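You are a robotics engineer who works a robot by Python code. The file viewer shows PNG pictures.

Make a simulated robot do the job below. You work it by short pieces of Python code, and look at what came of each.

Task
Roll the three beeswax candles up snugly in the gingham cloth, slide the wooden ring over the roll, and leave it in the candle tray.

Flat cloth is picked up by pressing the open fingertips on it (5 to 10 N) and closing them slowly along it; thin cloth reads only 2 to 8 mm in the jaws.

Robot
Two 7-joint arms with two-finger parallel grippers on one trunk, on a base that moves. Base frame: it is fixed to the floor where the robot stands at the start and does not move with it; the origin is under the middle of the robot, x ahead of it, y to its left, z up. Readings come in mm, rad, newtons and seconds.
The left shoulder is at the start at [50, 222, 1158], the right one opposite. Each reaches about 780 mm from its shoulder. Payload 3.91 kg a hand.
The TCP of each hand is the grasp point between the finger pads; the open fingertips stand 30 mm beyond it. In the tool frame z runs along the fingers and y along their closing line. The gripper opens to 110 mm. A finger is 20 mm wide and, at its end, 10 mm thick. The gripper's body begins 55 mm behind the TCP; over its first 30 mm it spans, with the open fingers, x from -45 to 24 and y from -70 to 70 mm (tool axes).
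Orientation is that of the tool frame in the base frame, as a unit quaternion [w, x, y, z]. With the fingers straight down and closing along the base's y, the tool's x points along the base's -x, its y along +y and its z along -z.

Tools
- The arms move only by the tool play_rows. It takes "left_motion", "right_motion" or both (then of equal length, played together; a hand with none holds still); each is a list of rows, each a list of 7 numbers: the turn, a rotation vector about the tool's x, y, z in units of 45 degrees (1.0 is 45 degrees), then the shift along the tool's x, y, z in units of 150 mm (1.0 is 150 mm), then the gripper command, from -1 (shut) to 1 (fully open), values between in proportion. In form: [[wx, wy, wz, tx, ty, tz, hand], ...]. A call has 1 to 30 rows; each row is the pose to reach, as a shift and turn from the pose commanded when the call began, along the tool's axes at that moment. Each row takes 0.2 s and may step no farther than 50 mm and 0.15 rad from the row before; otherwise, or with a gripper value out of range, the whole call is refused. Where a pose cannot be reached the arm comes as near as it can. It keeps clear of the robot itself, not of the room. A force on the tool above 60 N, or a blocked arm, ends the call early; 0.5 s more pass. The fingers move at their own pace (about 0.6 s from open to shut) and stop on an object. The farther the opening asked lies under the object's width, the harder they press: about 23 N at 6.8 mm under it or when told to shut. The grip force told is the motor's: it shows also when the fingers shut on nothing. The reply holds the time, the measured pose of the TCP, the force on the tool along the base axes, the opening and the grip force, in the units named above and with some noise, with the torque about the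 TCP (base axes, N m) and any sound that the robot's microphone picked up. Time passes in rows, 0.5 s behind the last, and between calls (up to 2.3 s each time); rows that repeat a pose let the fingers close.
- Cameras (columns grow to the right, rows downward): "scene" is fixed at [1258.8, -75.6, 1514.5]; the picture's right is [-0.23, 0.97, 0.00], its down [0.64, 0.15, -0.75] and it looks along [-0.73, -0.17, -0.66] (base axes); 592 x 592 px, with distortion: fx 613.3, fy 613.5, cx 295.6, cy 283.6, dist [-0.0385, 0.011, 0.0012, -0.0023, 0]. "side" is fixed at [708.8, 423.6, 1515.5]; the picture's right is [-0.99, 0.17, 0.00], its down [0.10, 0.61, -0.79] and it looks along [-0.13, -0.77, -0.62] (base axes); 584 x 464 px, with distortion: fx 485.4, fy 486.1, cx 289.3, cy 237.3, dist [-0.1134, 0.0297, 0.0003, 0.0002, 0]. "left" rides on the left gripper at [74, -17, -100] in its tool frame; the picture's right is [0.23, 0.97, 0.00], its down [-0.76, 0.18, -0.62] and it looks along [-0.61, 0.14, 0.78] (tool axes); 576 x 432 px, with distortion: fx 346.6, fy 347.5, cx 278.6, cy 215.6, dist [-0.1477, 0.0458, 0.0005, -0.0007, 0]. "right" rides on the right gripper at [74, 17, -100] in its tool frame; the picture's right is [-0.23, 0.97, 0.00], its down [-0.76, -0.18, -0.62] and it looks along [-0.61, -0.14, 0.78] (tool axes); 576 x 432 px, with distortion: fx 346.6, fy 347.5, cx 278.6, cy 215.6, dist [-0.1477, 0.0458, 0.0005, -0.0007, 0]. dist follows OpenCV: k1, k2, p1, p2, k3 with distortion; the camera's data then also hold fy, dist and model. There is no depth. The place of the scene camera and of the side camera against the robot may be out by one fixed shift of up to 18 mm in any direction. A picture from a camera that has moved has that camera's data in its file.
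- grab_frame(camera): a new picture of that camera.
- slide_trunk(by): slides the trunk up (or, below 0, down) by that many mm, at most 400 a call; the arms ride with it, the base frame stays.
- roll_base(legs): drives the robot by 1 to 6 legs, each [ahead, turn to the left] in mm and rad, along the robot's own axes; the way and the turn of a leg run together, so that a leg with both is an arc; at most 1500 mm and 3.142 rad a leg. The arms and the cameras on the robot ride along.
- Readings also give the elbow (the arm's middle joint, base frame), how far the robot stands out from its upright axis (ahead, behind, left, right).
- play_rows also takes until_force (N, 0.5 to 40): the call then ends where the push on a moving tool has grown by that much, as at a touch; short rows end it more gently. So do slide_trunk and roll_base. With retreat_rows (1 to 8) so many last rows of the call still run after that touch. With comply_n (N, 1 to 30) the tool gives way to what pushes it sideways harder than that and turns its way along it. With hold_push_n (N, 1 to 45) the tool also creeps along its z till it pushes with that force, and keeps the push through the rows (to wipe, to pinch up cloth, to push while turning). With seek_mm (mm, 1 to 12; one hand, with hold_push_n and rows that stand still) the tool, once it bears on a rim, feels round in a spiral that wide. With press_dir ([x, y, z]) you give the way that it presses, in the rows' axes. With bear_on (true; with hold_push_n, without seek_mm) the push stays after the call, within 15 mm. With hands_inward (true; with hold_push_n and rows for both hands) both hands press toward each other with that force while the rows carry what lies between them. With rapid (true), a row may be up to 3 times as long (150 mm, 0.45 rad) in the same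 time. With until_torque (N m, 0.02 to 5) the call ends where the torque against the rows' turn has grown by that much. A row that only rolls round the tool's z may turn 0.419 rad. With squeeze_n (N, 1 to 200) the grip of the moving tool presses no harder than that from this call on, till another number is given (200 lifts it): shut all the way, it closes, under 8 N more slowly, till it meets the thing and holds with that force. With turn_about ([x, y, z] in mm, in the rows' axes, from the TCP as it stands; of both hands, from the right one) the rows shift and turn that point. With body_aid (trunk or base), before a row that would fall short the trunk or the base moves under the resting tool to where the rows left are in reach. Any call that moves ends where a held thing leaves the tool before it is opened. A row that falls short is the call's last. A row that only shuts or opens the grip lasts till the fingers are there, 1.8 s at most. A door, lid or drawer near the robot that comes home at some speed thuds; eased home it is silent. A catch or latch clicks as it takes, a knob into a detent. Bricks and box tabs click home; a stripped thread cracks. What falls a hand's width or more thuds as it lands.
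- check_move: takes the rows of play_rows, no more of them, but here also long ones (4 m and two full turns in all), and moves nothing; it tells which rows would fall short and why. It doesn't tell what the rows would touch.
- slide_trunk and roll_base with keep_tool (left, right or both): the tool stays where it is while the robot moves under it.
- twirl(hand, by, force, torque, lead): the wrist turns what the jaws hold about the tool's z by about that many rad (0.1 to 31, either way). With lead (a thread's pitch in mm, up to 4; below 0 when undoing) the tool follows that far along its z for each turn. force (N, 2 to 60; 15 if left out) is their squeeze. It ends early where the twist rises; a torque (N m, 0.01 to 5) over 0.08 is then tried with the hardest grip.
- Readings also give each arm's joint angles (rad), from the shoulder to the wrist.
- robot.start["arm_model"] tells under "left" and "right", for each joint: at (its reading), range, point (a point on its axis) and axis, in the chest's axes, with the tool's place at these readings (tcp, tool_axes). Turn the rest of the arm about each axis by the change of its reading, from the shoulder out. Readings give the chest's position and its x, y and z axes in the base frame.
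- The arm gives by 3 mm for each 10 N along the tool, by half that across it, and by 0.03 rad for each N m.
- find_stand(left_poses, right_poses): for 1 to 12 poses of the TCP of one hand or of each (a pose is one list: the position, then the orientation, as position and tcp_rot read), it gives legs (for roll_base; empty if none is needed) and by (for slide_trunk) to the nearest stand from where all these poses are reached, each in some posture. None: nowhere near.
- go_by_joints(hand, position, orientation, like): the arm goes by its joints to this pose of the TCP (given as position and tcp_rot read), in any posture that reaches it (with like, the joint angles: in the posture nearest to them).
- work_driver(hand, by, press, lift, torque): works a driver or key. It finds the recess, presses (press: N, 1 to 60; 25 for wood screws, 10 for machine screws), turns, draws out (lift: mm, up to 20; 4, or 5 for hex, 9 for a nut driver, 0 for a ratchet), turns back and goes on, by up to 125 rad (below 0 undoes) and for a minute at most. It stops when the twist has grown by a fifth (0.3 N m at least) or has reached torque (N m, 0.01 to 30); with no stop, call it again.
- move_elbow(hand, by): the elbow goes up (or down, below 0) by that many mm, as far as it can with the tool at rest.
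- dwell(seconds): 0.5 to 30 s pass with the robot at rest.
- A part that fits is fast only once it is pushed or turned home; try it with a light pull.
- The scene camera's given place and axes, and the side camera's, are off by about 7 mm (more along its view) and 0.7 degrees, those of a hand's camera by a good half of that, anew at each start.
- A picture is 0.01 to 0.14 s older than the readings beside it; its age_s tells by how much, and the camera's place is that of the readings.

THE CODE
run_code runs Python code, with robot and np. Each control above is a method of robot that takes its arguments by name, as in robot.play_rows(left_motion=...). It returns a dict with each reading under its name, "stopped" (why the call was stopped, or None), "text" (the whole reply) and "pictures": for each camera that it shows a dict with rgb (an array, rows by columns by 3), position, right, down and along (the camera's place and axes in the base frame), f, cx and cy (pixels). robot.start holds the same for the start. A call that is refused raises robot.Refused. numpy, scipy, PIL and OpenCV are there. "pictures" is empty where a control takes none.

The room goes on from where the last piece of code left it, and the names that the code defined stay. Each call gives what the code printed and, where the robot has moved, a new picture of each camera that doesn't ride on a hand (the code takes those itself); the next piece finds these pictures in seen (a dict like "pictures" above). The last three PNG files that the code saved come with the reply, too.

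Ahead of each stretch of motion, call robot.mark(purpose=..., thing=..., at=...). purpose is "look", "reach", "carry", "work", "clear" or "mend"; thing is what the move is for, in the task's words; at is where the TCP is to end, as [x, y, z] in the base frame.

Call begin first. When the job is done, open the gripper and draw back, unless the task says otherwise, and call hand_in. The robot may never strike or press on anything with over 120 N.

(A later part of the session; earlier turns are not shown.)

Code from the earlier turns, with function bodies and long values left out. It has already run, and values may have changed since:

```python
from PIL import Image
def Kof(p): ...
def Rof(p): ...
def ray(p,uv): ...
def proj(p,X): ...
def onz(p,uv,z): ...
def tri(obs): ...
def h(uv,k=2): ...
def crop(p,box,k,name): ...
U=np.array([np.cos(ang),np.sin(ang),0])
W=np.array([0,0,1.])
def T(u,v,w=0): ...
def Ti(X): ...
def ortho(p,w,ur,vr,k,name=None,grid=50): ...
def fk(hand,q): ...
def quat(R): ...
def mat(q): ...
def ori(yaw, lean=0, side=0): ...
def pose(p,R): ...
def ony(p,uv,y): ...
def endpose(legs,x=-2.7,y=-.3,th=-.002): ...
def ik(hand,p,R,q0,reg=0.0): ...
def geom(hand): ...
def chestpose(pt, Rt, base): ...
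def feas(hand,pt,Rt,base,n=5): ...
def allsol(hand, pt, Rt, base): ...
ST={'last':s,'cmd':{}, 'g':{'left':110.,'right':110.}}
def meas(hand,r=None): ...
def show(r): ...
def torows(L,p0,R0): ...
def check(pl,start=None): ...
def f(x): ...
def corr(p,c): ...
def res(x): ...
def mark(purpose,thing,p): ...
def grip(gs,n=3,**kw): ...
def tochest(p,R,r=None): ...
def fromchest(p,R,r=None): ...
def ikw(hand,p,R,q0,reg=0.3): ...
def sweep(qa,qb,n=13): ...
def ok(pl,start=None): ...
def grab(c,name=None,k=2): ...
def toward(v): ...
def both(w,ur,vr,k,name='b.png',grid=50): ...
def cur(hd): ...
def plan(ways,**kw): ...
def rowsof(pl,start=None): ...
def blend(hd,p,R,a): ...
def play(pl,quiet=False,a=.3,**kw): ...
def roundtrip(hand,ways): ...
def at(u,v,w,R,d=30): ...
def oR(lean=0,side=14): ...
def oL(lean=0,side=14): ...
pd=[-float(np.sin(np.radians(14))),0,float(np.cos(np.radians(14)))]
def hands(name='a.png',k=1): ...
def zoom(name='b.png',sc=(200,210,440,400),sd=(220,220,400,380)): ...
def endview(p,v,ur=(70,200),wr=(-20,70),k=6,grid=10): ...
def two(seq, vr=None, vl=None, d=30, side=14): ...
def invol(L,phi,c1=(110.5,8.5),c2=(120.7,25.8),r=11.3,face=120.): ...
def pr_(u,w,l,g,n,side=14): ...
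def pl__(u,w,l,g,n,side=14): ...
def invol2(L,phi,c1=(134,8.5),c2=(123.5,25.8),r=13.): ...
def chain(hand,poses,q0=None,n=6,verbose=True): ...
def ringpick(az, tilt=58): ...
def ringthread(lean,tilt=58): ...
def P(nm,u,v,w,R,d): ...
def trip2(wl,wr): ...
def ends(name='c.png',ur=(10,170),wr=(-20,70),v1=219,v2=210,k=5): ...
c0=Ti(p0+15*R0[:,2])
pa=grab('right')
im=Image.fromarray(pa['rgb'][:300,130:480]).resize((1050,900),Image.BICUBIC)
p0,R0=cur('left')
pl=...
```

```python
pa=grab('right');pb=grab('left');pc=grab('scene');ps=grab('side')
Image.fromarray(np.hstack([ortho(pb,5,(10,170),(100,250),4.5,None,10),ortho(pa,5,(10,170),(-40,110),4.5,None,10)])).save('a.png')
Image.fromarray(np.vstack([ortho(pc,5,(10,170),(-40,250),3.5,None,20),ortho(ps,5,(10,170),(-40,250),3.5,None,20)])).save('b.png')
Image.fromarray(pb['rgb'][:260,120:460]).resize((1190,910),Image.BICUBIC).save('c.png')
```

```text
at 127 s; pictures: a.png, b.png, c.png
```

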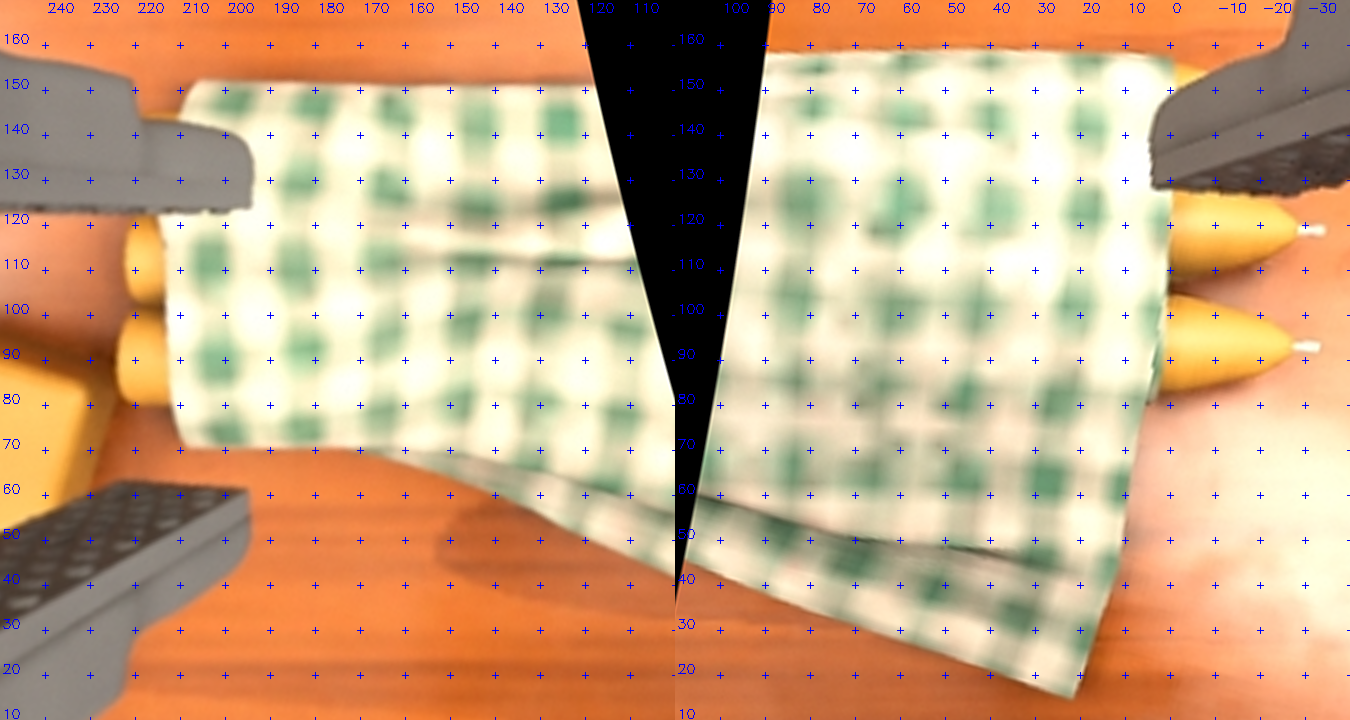

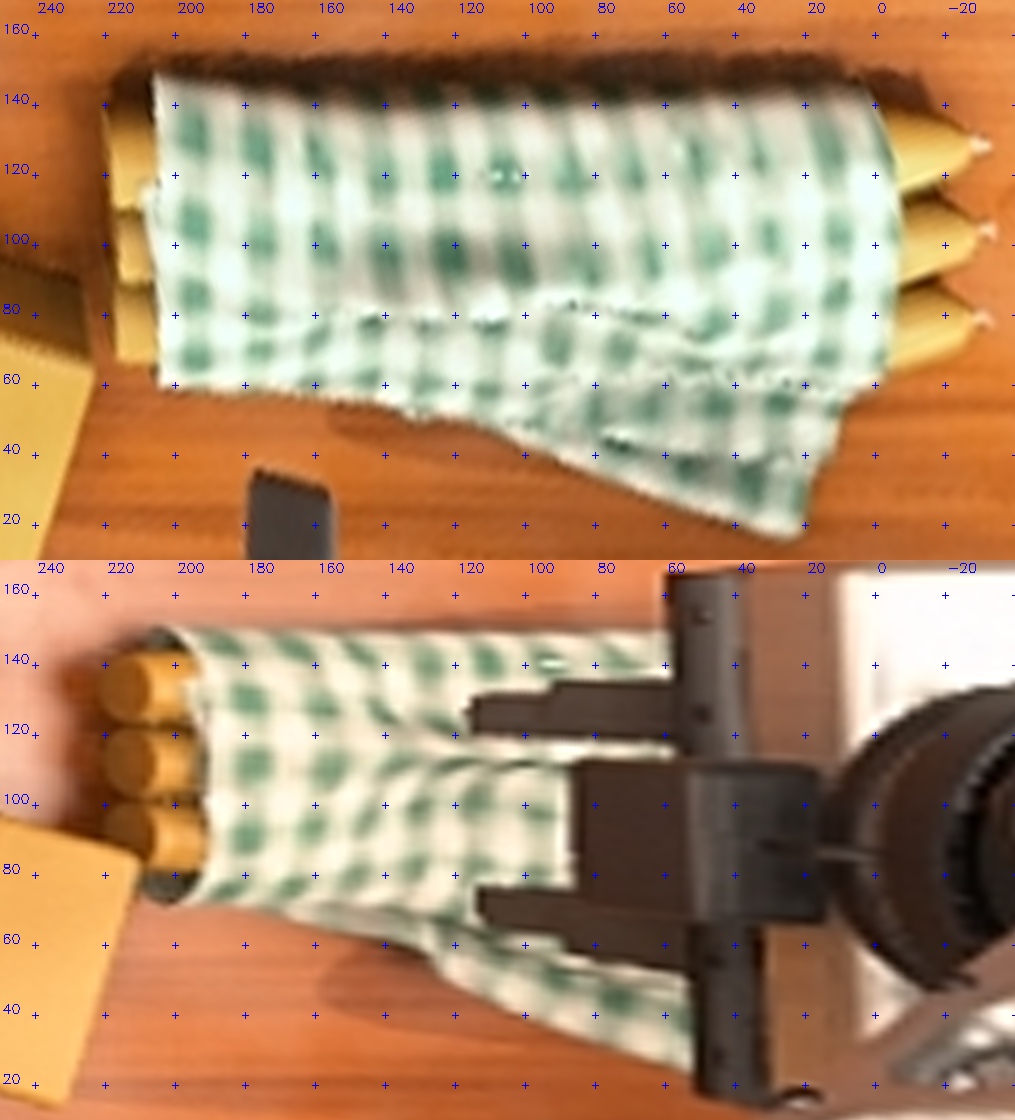

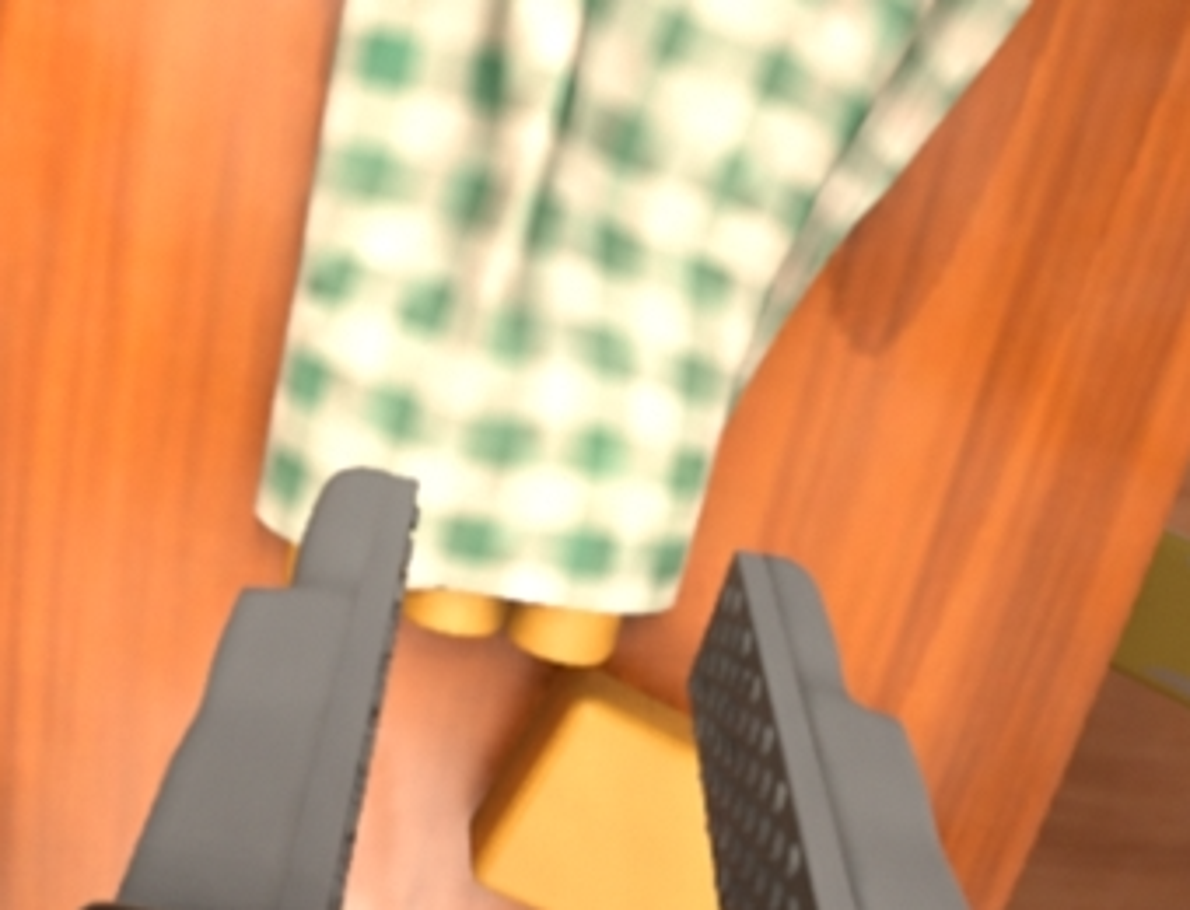

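```python
Lw=oL(0,14)
ways={'right':[(at(47,76,50,oR(-3)),oR(-3),30),(at(46,80,25,oR()),oR(),28,1.2),(at(46,80,5,oR()),oR(),28,2)],
      'left':[(at(90,250,100,Lw),Lw,30),(at(80,270,105,Lw),Lw,30),(at(70,285,105,Lw),Lw,30)]}
pl=plan(ways,sm=1.2)
if ok(pl):
    mark('mend','outer end of the gingham cloth',at(46,80,0,oR()))
    r=play(pl);p=grab('right','a.png');zoom()
```

```text
7 rows: every row is in reach
t 129.0 stopped: None
left uvw [ 68.57 292.81 131.2 ] tip [ 68.62 285.34 102.15] z [ 0.   -0.25 -0.97] x [ 0.01 -0.97  0.25] F [-0.32  0.76 -0.2 ] Tq [-0.03  0.01  0.  ] w 29.9 gf 0.2 q [2.091, 0.988, -2.028, 2.115, -1.208, 1.204, -0.555]
right uvw [47.68 72.53 33.8 ] tip [47.38 79.7   4.67] z [-0.01  0.24 -0.97] x [0.   0.97 0.24] F [-1.33 -1.22  1.2 ] Tq [ 0.02 -0.02 -0.01] w 28.5 gf 0.1 q [1.396, 0.595, -1.58, 2.068, -1.714, 1.306, -0.103]
{"left joints allow a turn about the tool's z of": [2.443, -3.665], "right joints allow a turn about the tool's z of": [3.142, -2.793], 'chest position': [149.9, -111.8, 1157.4], 'stops so far': '2, the hardest at 77 N'}
at 129 s; pictures: scene, side, a.png, b.png
```

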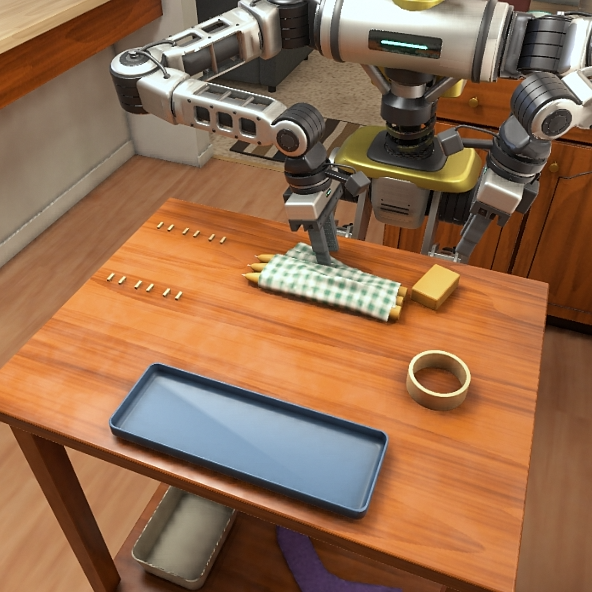

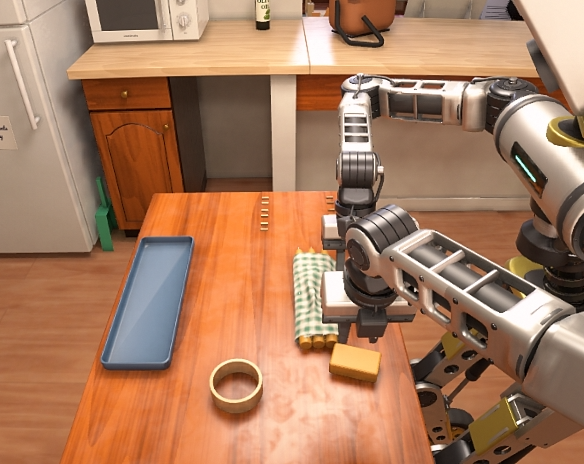

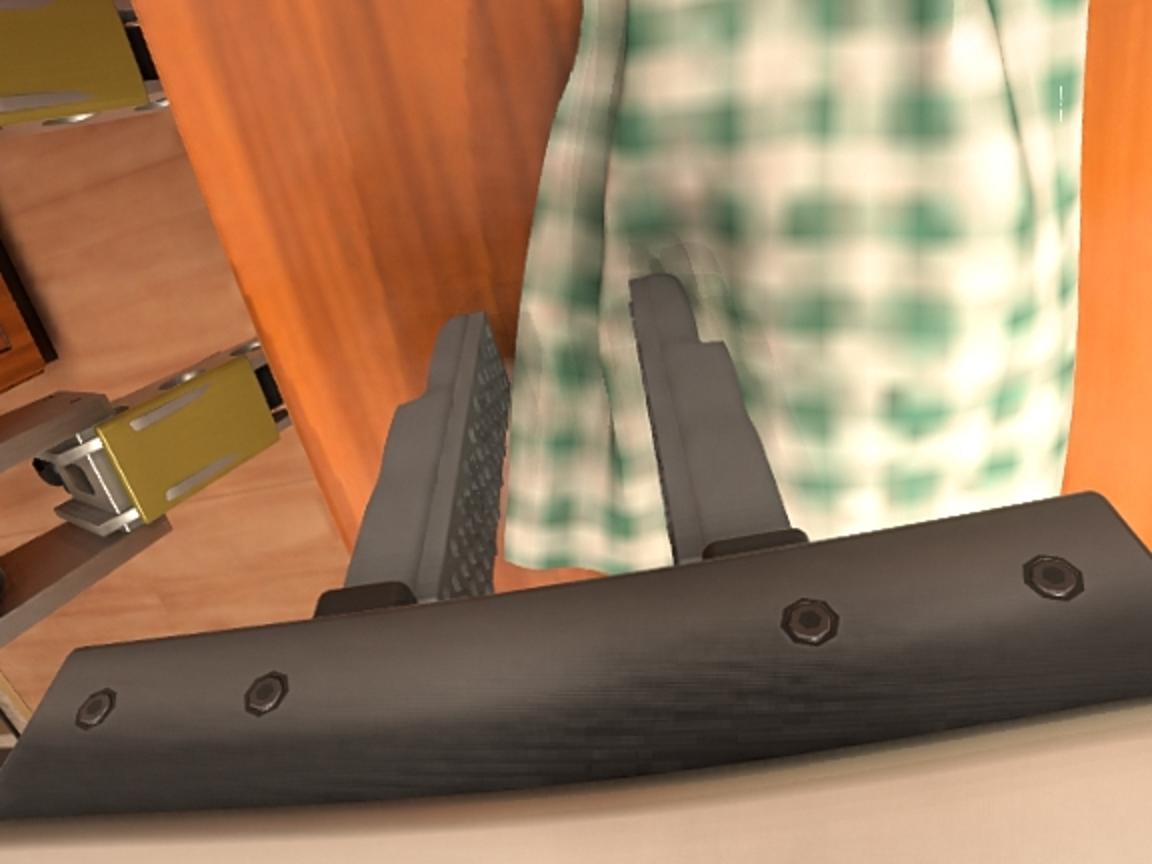

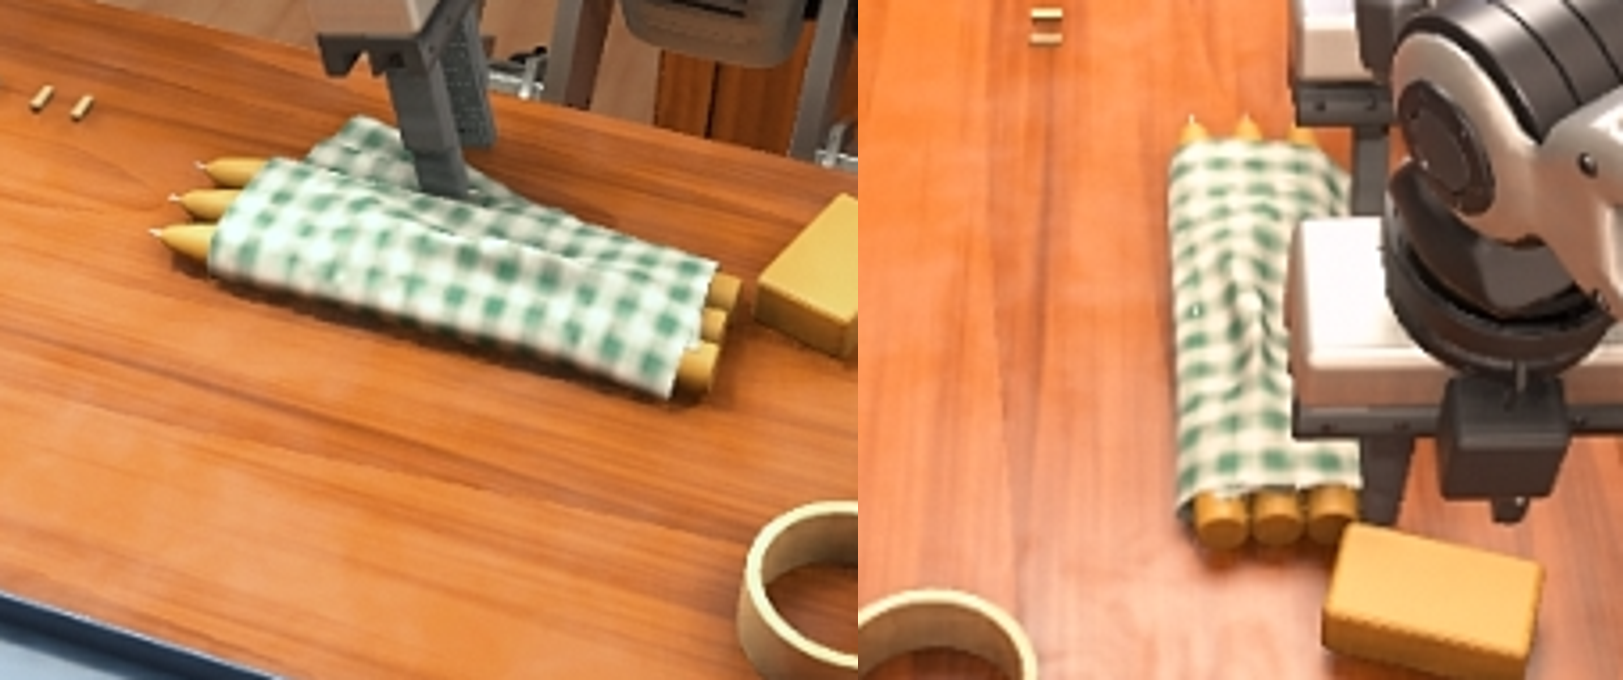

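```python
rows=[[0,0,0,0,0,0,28/55-1]]*4+[[0,0,0,0,11*min(i/8,1)/150,0,max(28*(1-i/8),0)/55-1] for i in range(1,11)]
r=robot.play_rows(right_motion=rows,hold_push_n=6,press_dir=pd,squeeze_n=200);ST['last']=r;show(r);ST['g']['right']=0
p=grab('right','a.png');zoom()
```

```text
t 132.1 stopped: None
left uvw [ 68.67 292.83 132.2 ] tip [ 68.72 285.36 103.15] z [ 0.   -0.25 -0.97] x [ 0.01 -0.97  0.25] F [0.08 0.11 0.1 ] Tq [ 0.05  0.01 -0.03] w 29.9 gf 0.0 q [2.093, 0.986, -2.028, 2.115, -1.206, 1.204, -0.553]
right uvw [59.38 73.43 28.4 ] tip [59.02 80.71 -0.7 ] z [-0.01  0.24 -0.97] x [-0.    0.97  0.24] F [-1.71 -1.38  6.2 ] Tq [-0.08  0.06  0.  ] w 2.6 gf 17.3 q [1.386, 0.59, -1.58, 2.021, -1.712, 1.295, -0.145]
{"right joints allow a turn about the tool's z of": [3.142, -2.793], 'chest position': [149.5, -111.8, 1157.4], 'stops so far': '2, the hardest at 77 N'}
at 132 s; pictures: scene, side, a.png, b.png
```

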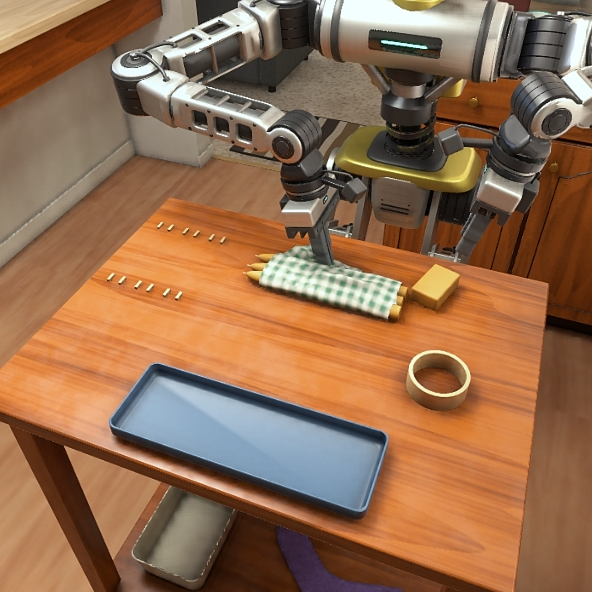

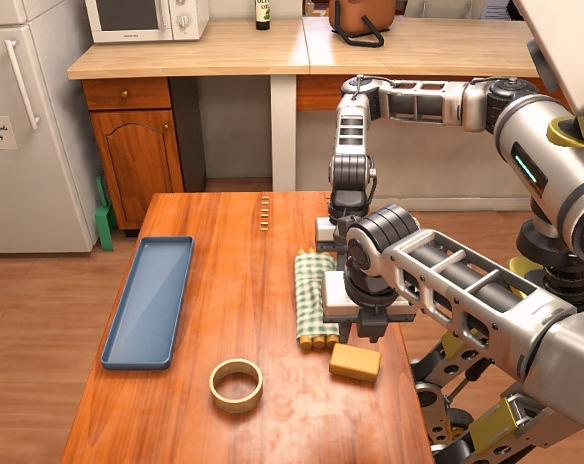

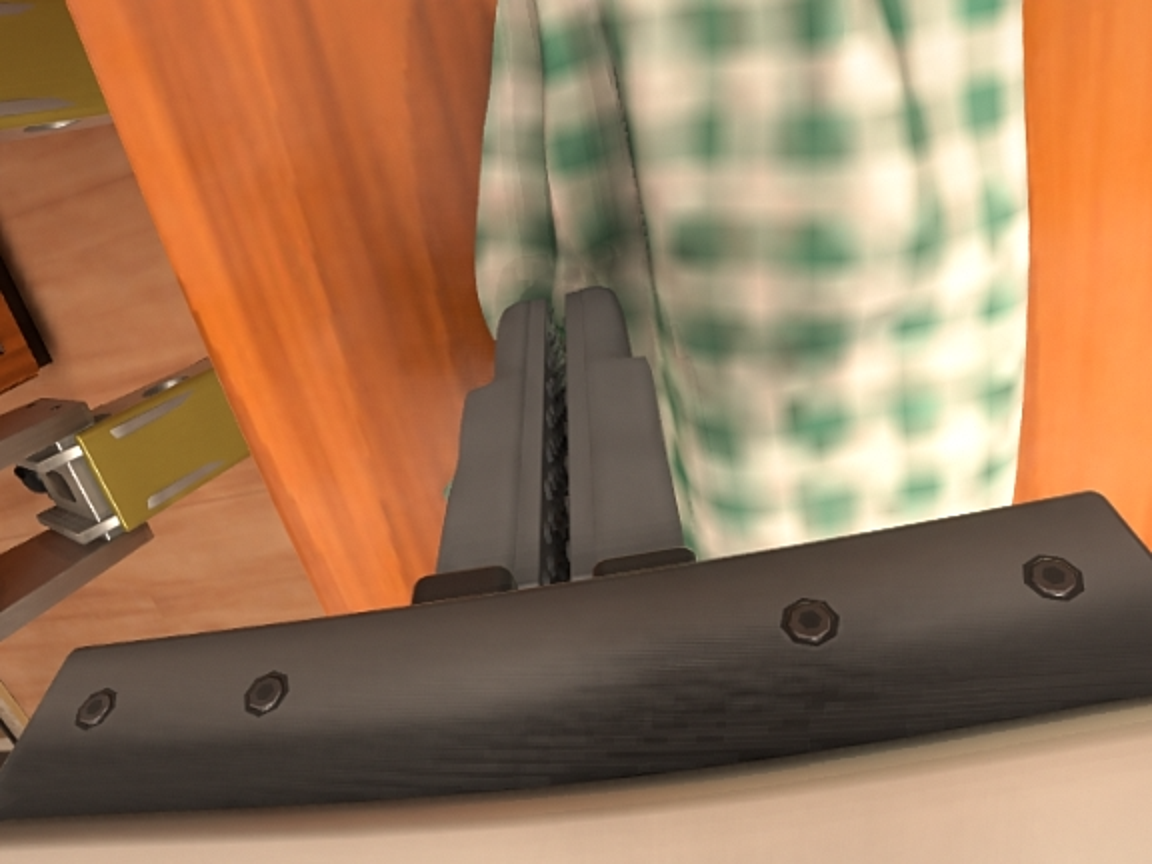

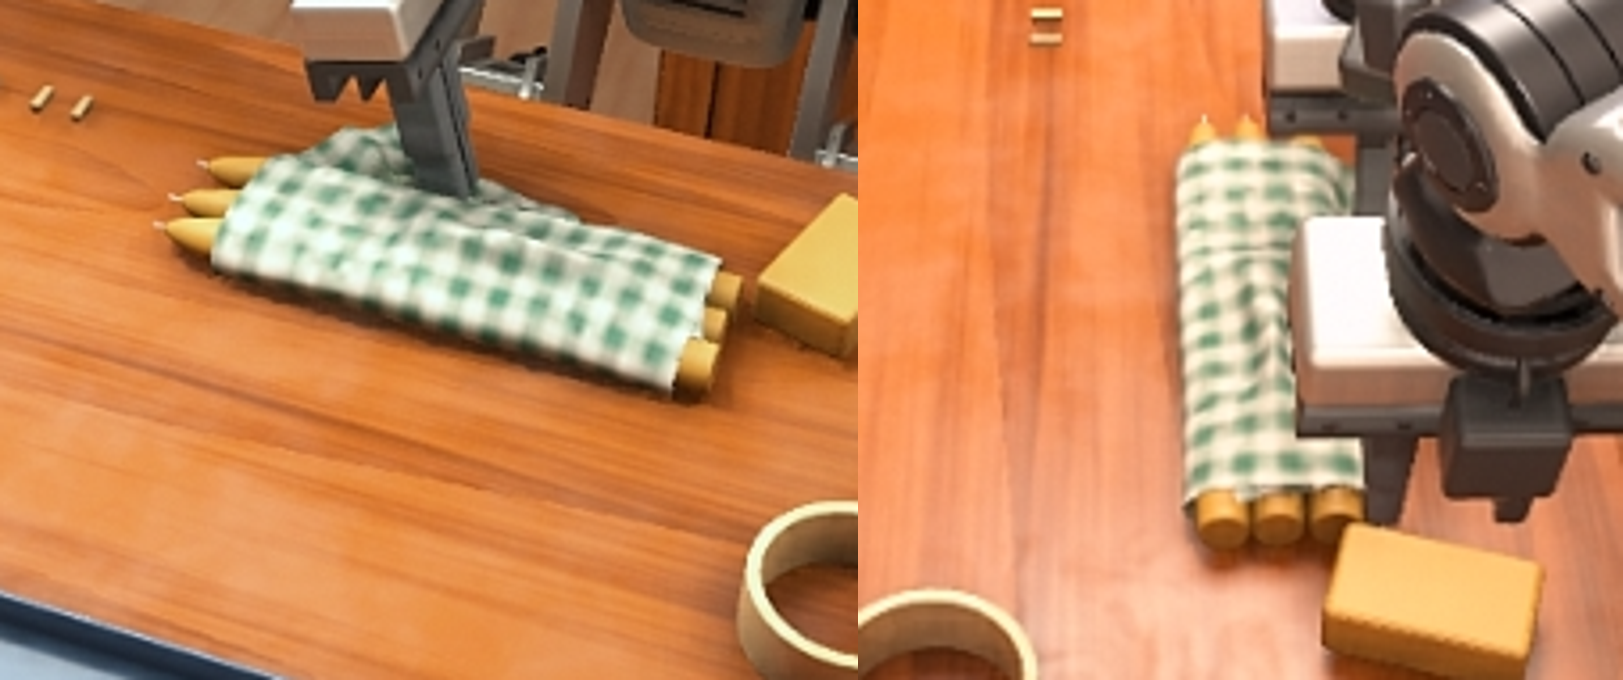

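```python
ST['C']['right']=(meas('right')[0]-1.8*W+.5*U,meas('right')[1])
seq=[(55,16,0,0,1.5),(55,42,0,0,2),(68,70,0,0,2),(97,102,0,0,2.5),(140,117,0,0,2.5)]
pl=plan({'right':two(seq,vr=81)['right']},sm=1.5)
if ok(pl):
    mark('mend','gingham cloth, opened again',at(265,81,5,oR()))
    r=play(pl);hands(k=1.4);zoom(sc=(200,170,440,400),sd=(220,200,400,380))
```

```text
12 rows: every row is in reach
t 134.8 stopped: None
left uvw [ 68.99 292.77 132.1 ] tip [ 69.03 285.3  103.05] z [ 0.   -0.25 -0.97] x [ 0.01 -0.97  0.25] F [ 0.31 -0.05 -0.6 ] Tq [0.01 0.03 0.02] w 29.9 gf 0.0 q [2.093, 0.986, -2.028, 2.115, -1.206, 1.204, -0.553]
right uvw [136.95  72.37 146.7 ] tip [137.22  79.61 117.59] z [ 0.01  0.24 -0.97] x [0.   0.97 0.24] F [ 0.12 -0.79 -0.2 ] Tq [-0.01  0.01 -0.01] w 1.8 gf 16.5 q [1.587, 0.501, -1.403, 1.714, -1.456, 1.51, -0.346]
{"right joints allow a turn about the tool's z of": [3.316, -2.618], 'chest position': [149.9, -111.9, 1157.4], 'stops so far': '2, the hardest at 77 N'}
at 135 s; pictures: scene, side, a.png, b.png
```

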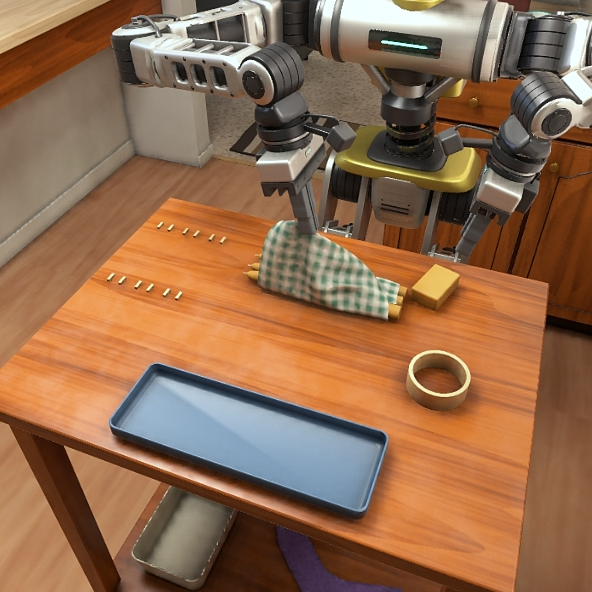

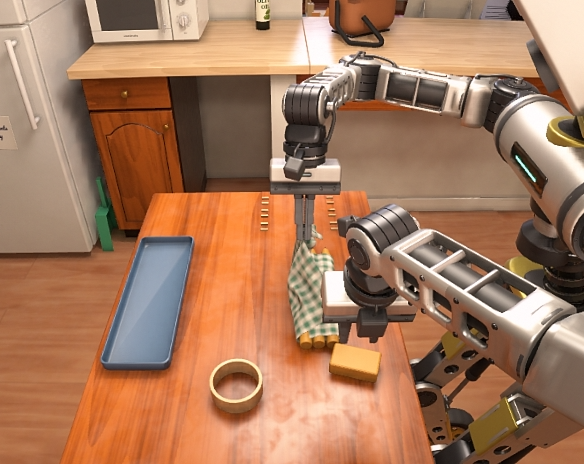

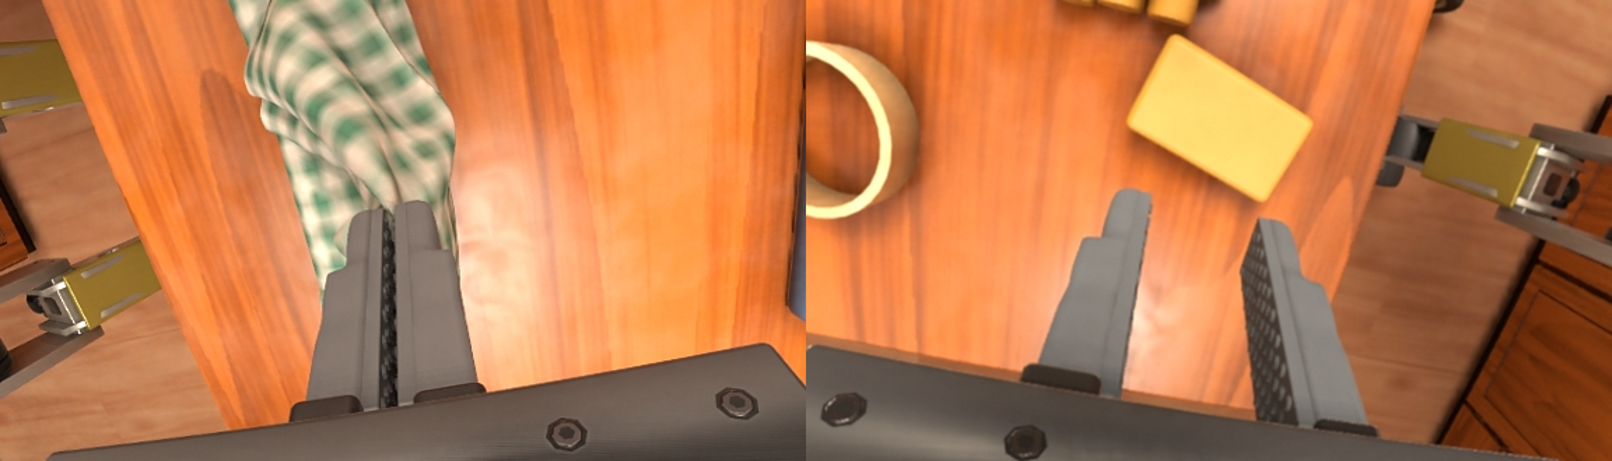

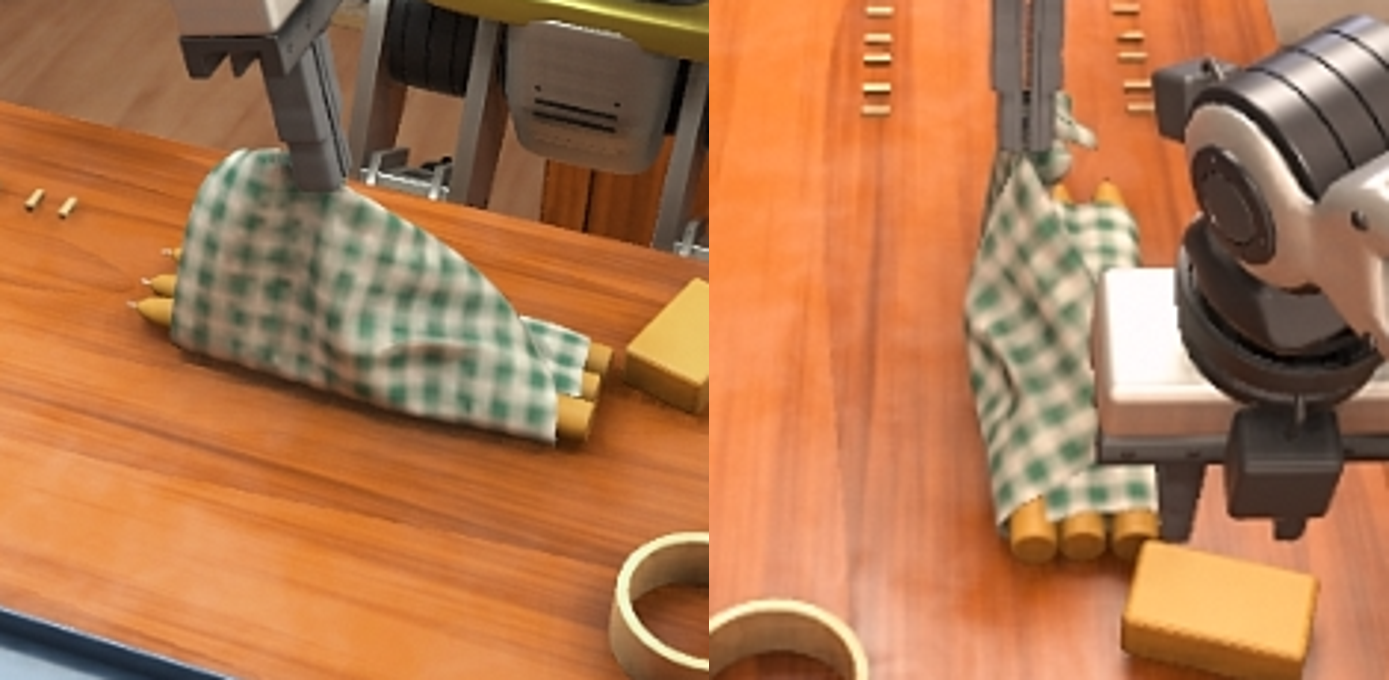

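```python
ways={'right':[(at(u,v,w,oR()),oR(),0,n) for u,v,w,n in [(185,83,108,2),(228,84,82,2),(256,84,46,2),(268,83,14,2),(270,82,5,1)]]}
pl=plan(ways,sm=1.5)
if ok(pl):
    r=play(pl);hands(k=1.4);zoom(sc=(180,210,440,420),sd=(190,220,400,380))
    both(0,(20,330),(-40,250),2.4,'c.png',20)
```

```text
11 rows: every row is in reach
t 137.7 stopped: None
left uvw [ 68.97 292.87 132.  ] tip [ 69.02 285.4  102.95] z [ 0.   -0.25 -0.97] x [ 0.01 -0.97  0.25] F [ 0.68  0.21 -0.6 ] Tq [-0.03 -0.   -0.01] w 29.9 gf 0.0 q [2.093, 0.986, -2.028, 2.115, -1.206, 1.204, -0.553]
right uvw [268.59  73.7   34.1 ] tip [268.81  80.89   4.98] z [ 0.01  0.24 -0.97] x [0.   0.97 0.24] F [-0.19  0.58  0.7 ] Tq [-0.03 -0.   -0.01] w 1.8 gf 16.7 q [1.422, 0.213, -1.475, 0.949, -1.546, 1.372, -0.857]
{"right joints allow a turn about the tool's z of": [3.84, -2.094], 'chest position': [149.9, -111.9, 1157.4], 'stops so far': '2, the hardest at 77 N'}
at 138 s; pictures: scene, side, a.png, b.png, c.png
```

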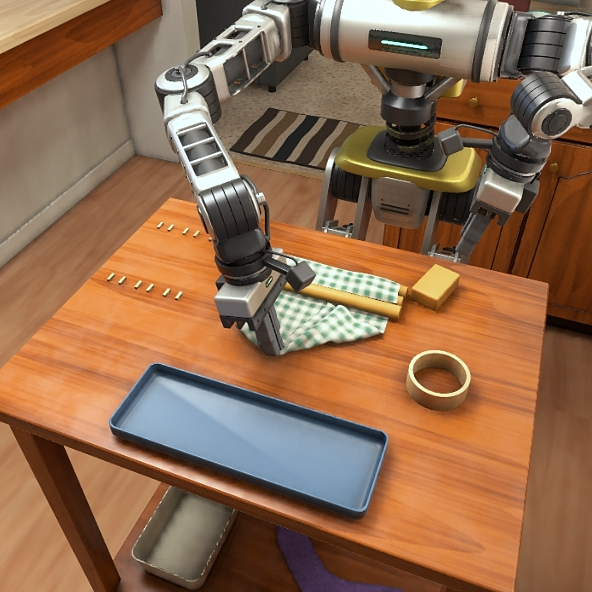

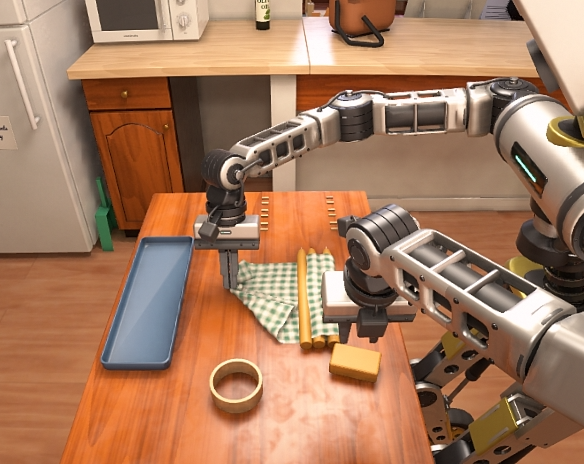

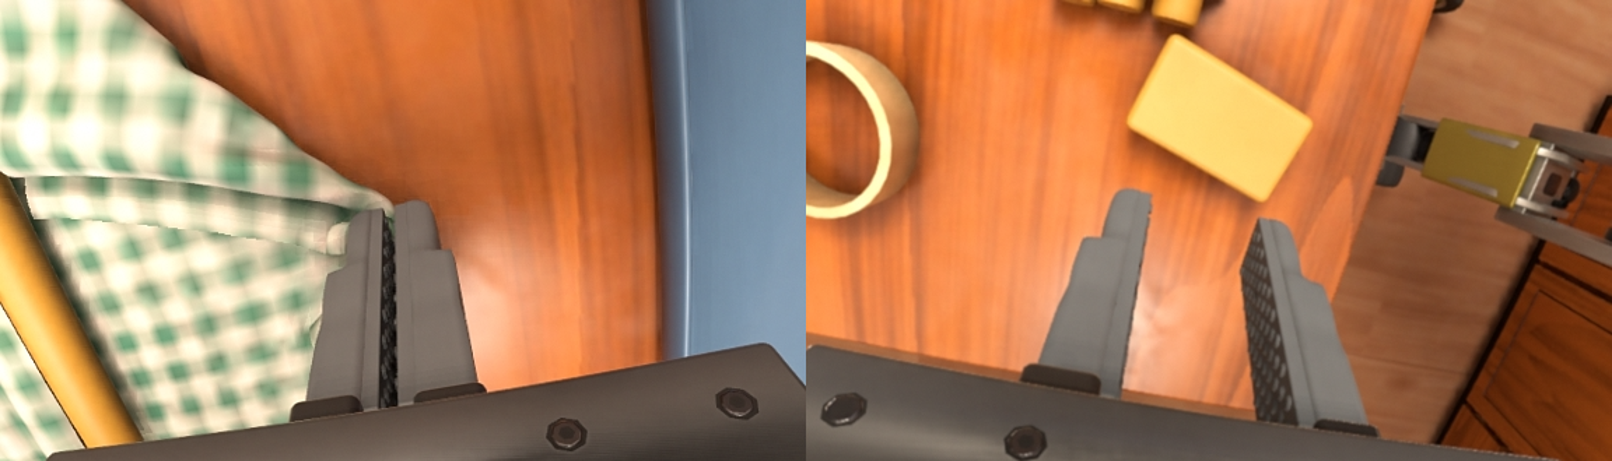

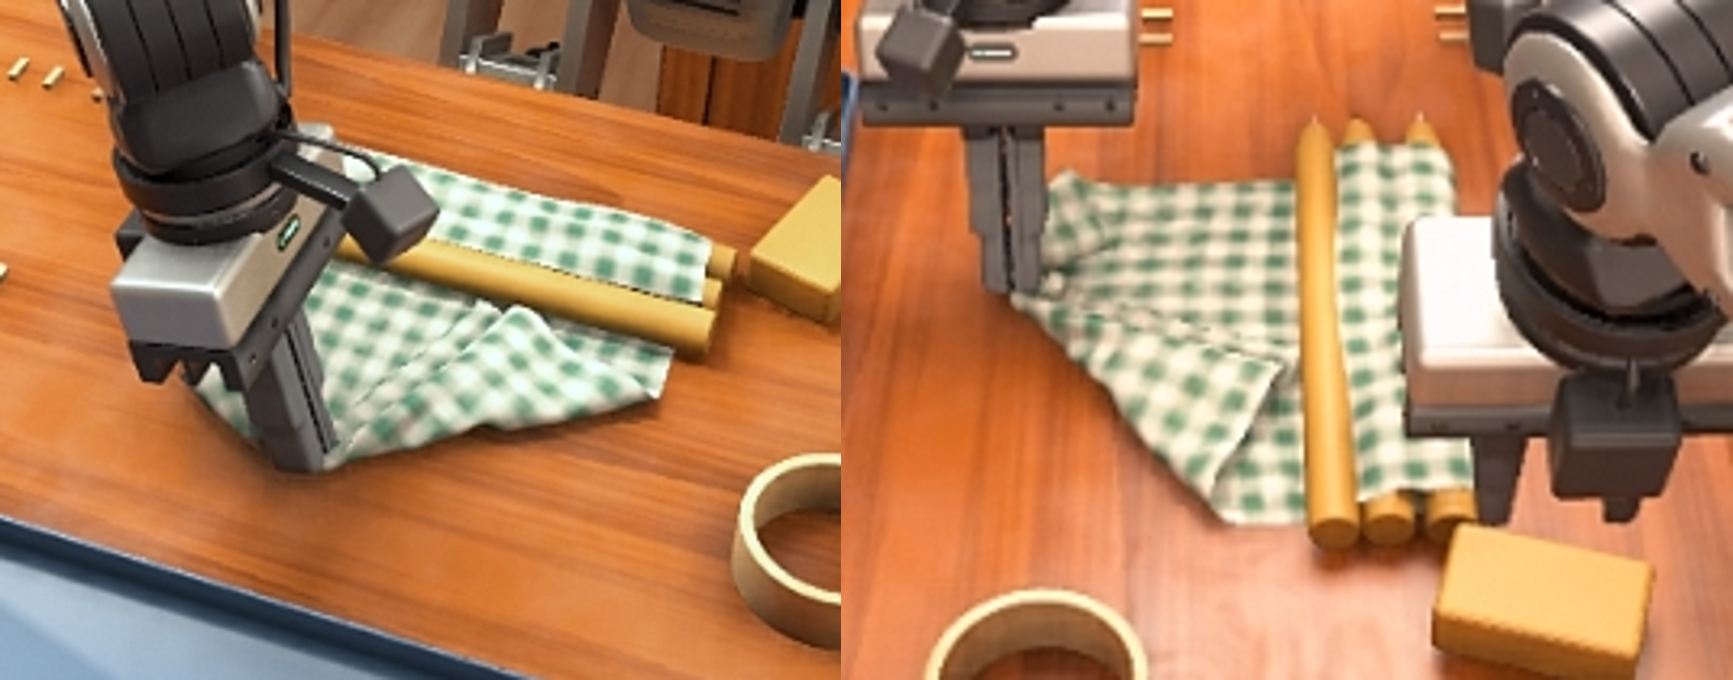

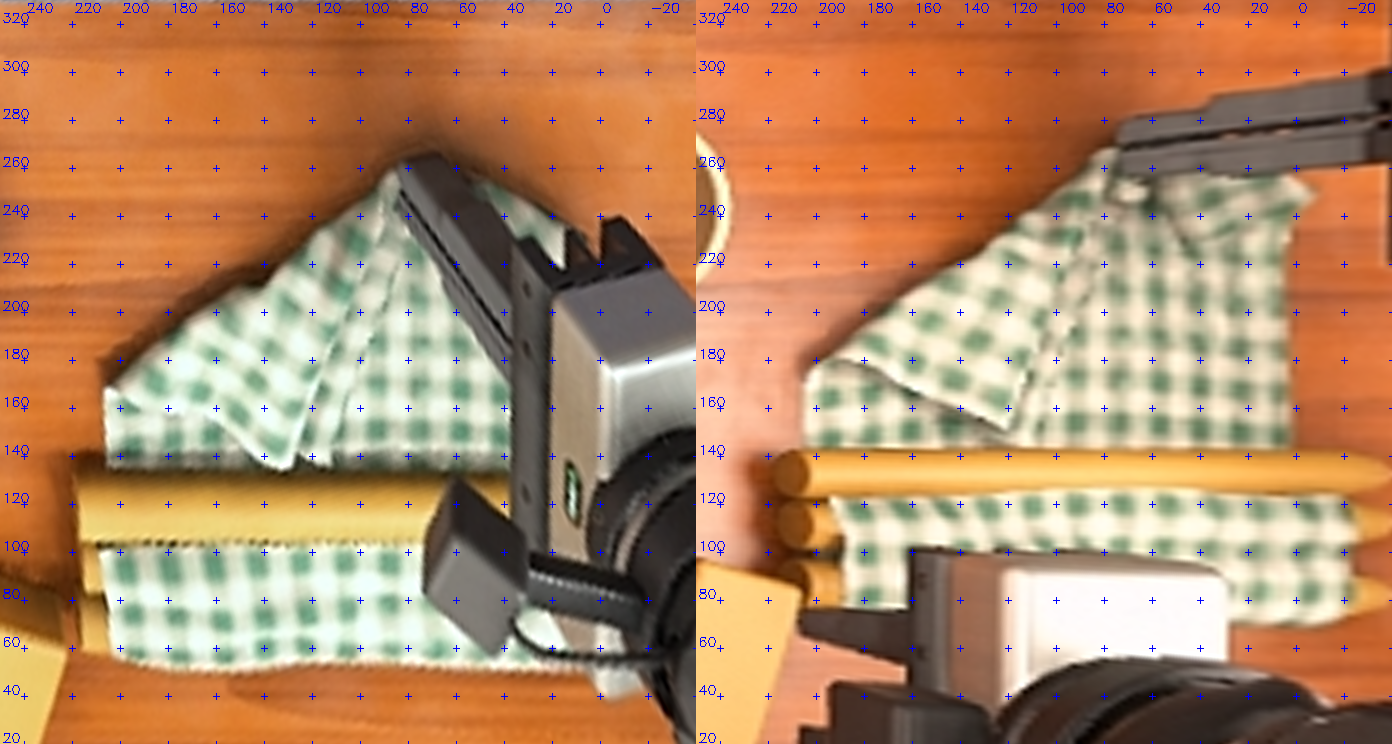

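```python
ways={'left':[(at(150,200,60,oL()),oL(),32),(at(170,160,32,oL()),oL(),32,2)]}
pl=plan(ways,sm=1.5)
if ok(pl):
    mark('mend','folded left corner of the gingham cloth',at(170,160,2,oL()))
    r=play(pl);p=grab('left','a.png');zoom(sc=(180,210,440,420),sd=(190,220,400,380))
    ortho(p,2,(120,260),(90,230),6,'c.png',10)
```

```text
7 rows: every row is in reach
t 140.3 stopped: None
left uvw [169.64 165.96  59.4 ] tip [169.61 158.78  30.27] z [-0.   -0.24 -0.97] x [ 0.   -0.97  0.24] F [ 0.11  0.62 -0.3 ] Tq [ 0.01 -0.03 -0.02] w 31.8 gf 0.1 q [1.815, 0.419, -2.009, 1.574, -1.199, 1.033, -0.559]
right uvw [268.46  73.27  34.3 ] tip [268.68  80.47   5.18] z [ 0.01  0.24 -0.97] x [0.   0.97 0.24] F [-0.23  0.17 -0.7 ] Tq [0.01 0.03 0.  ] w 1.8 gf 16.6 q [1.422, 0.215, -1.475, 0.951, -1.548, 1.372, -0.857]
{"left joints allow a turn about the tool's z of": [2.443, -3.84], 'chest position': [149.7, -111.8, 1158.9], 'stops so far': '2, the hardest at 77 N'}
at 141 s; pictures: scene, side, a.png, b.png, c.png
```

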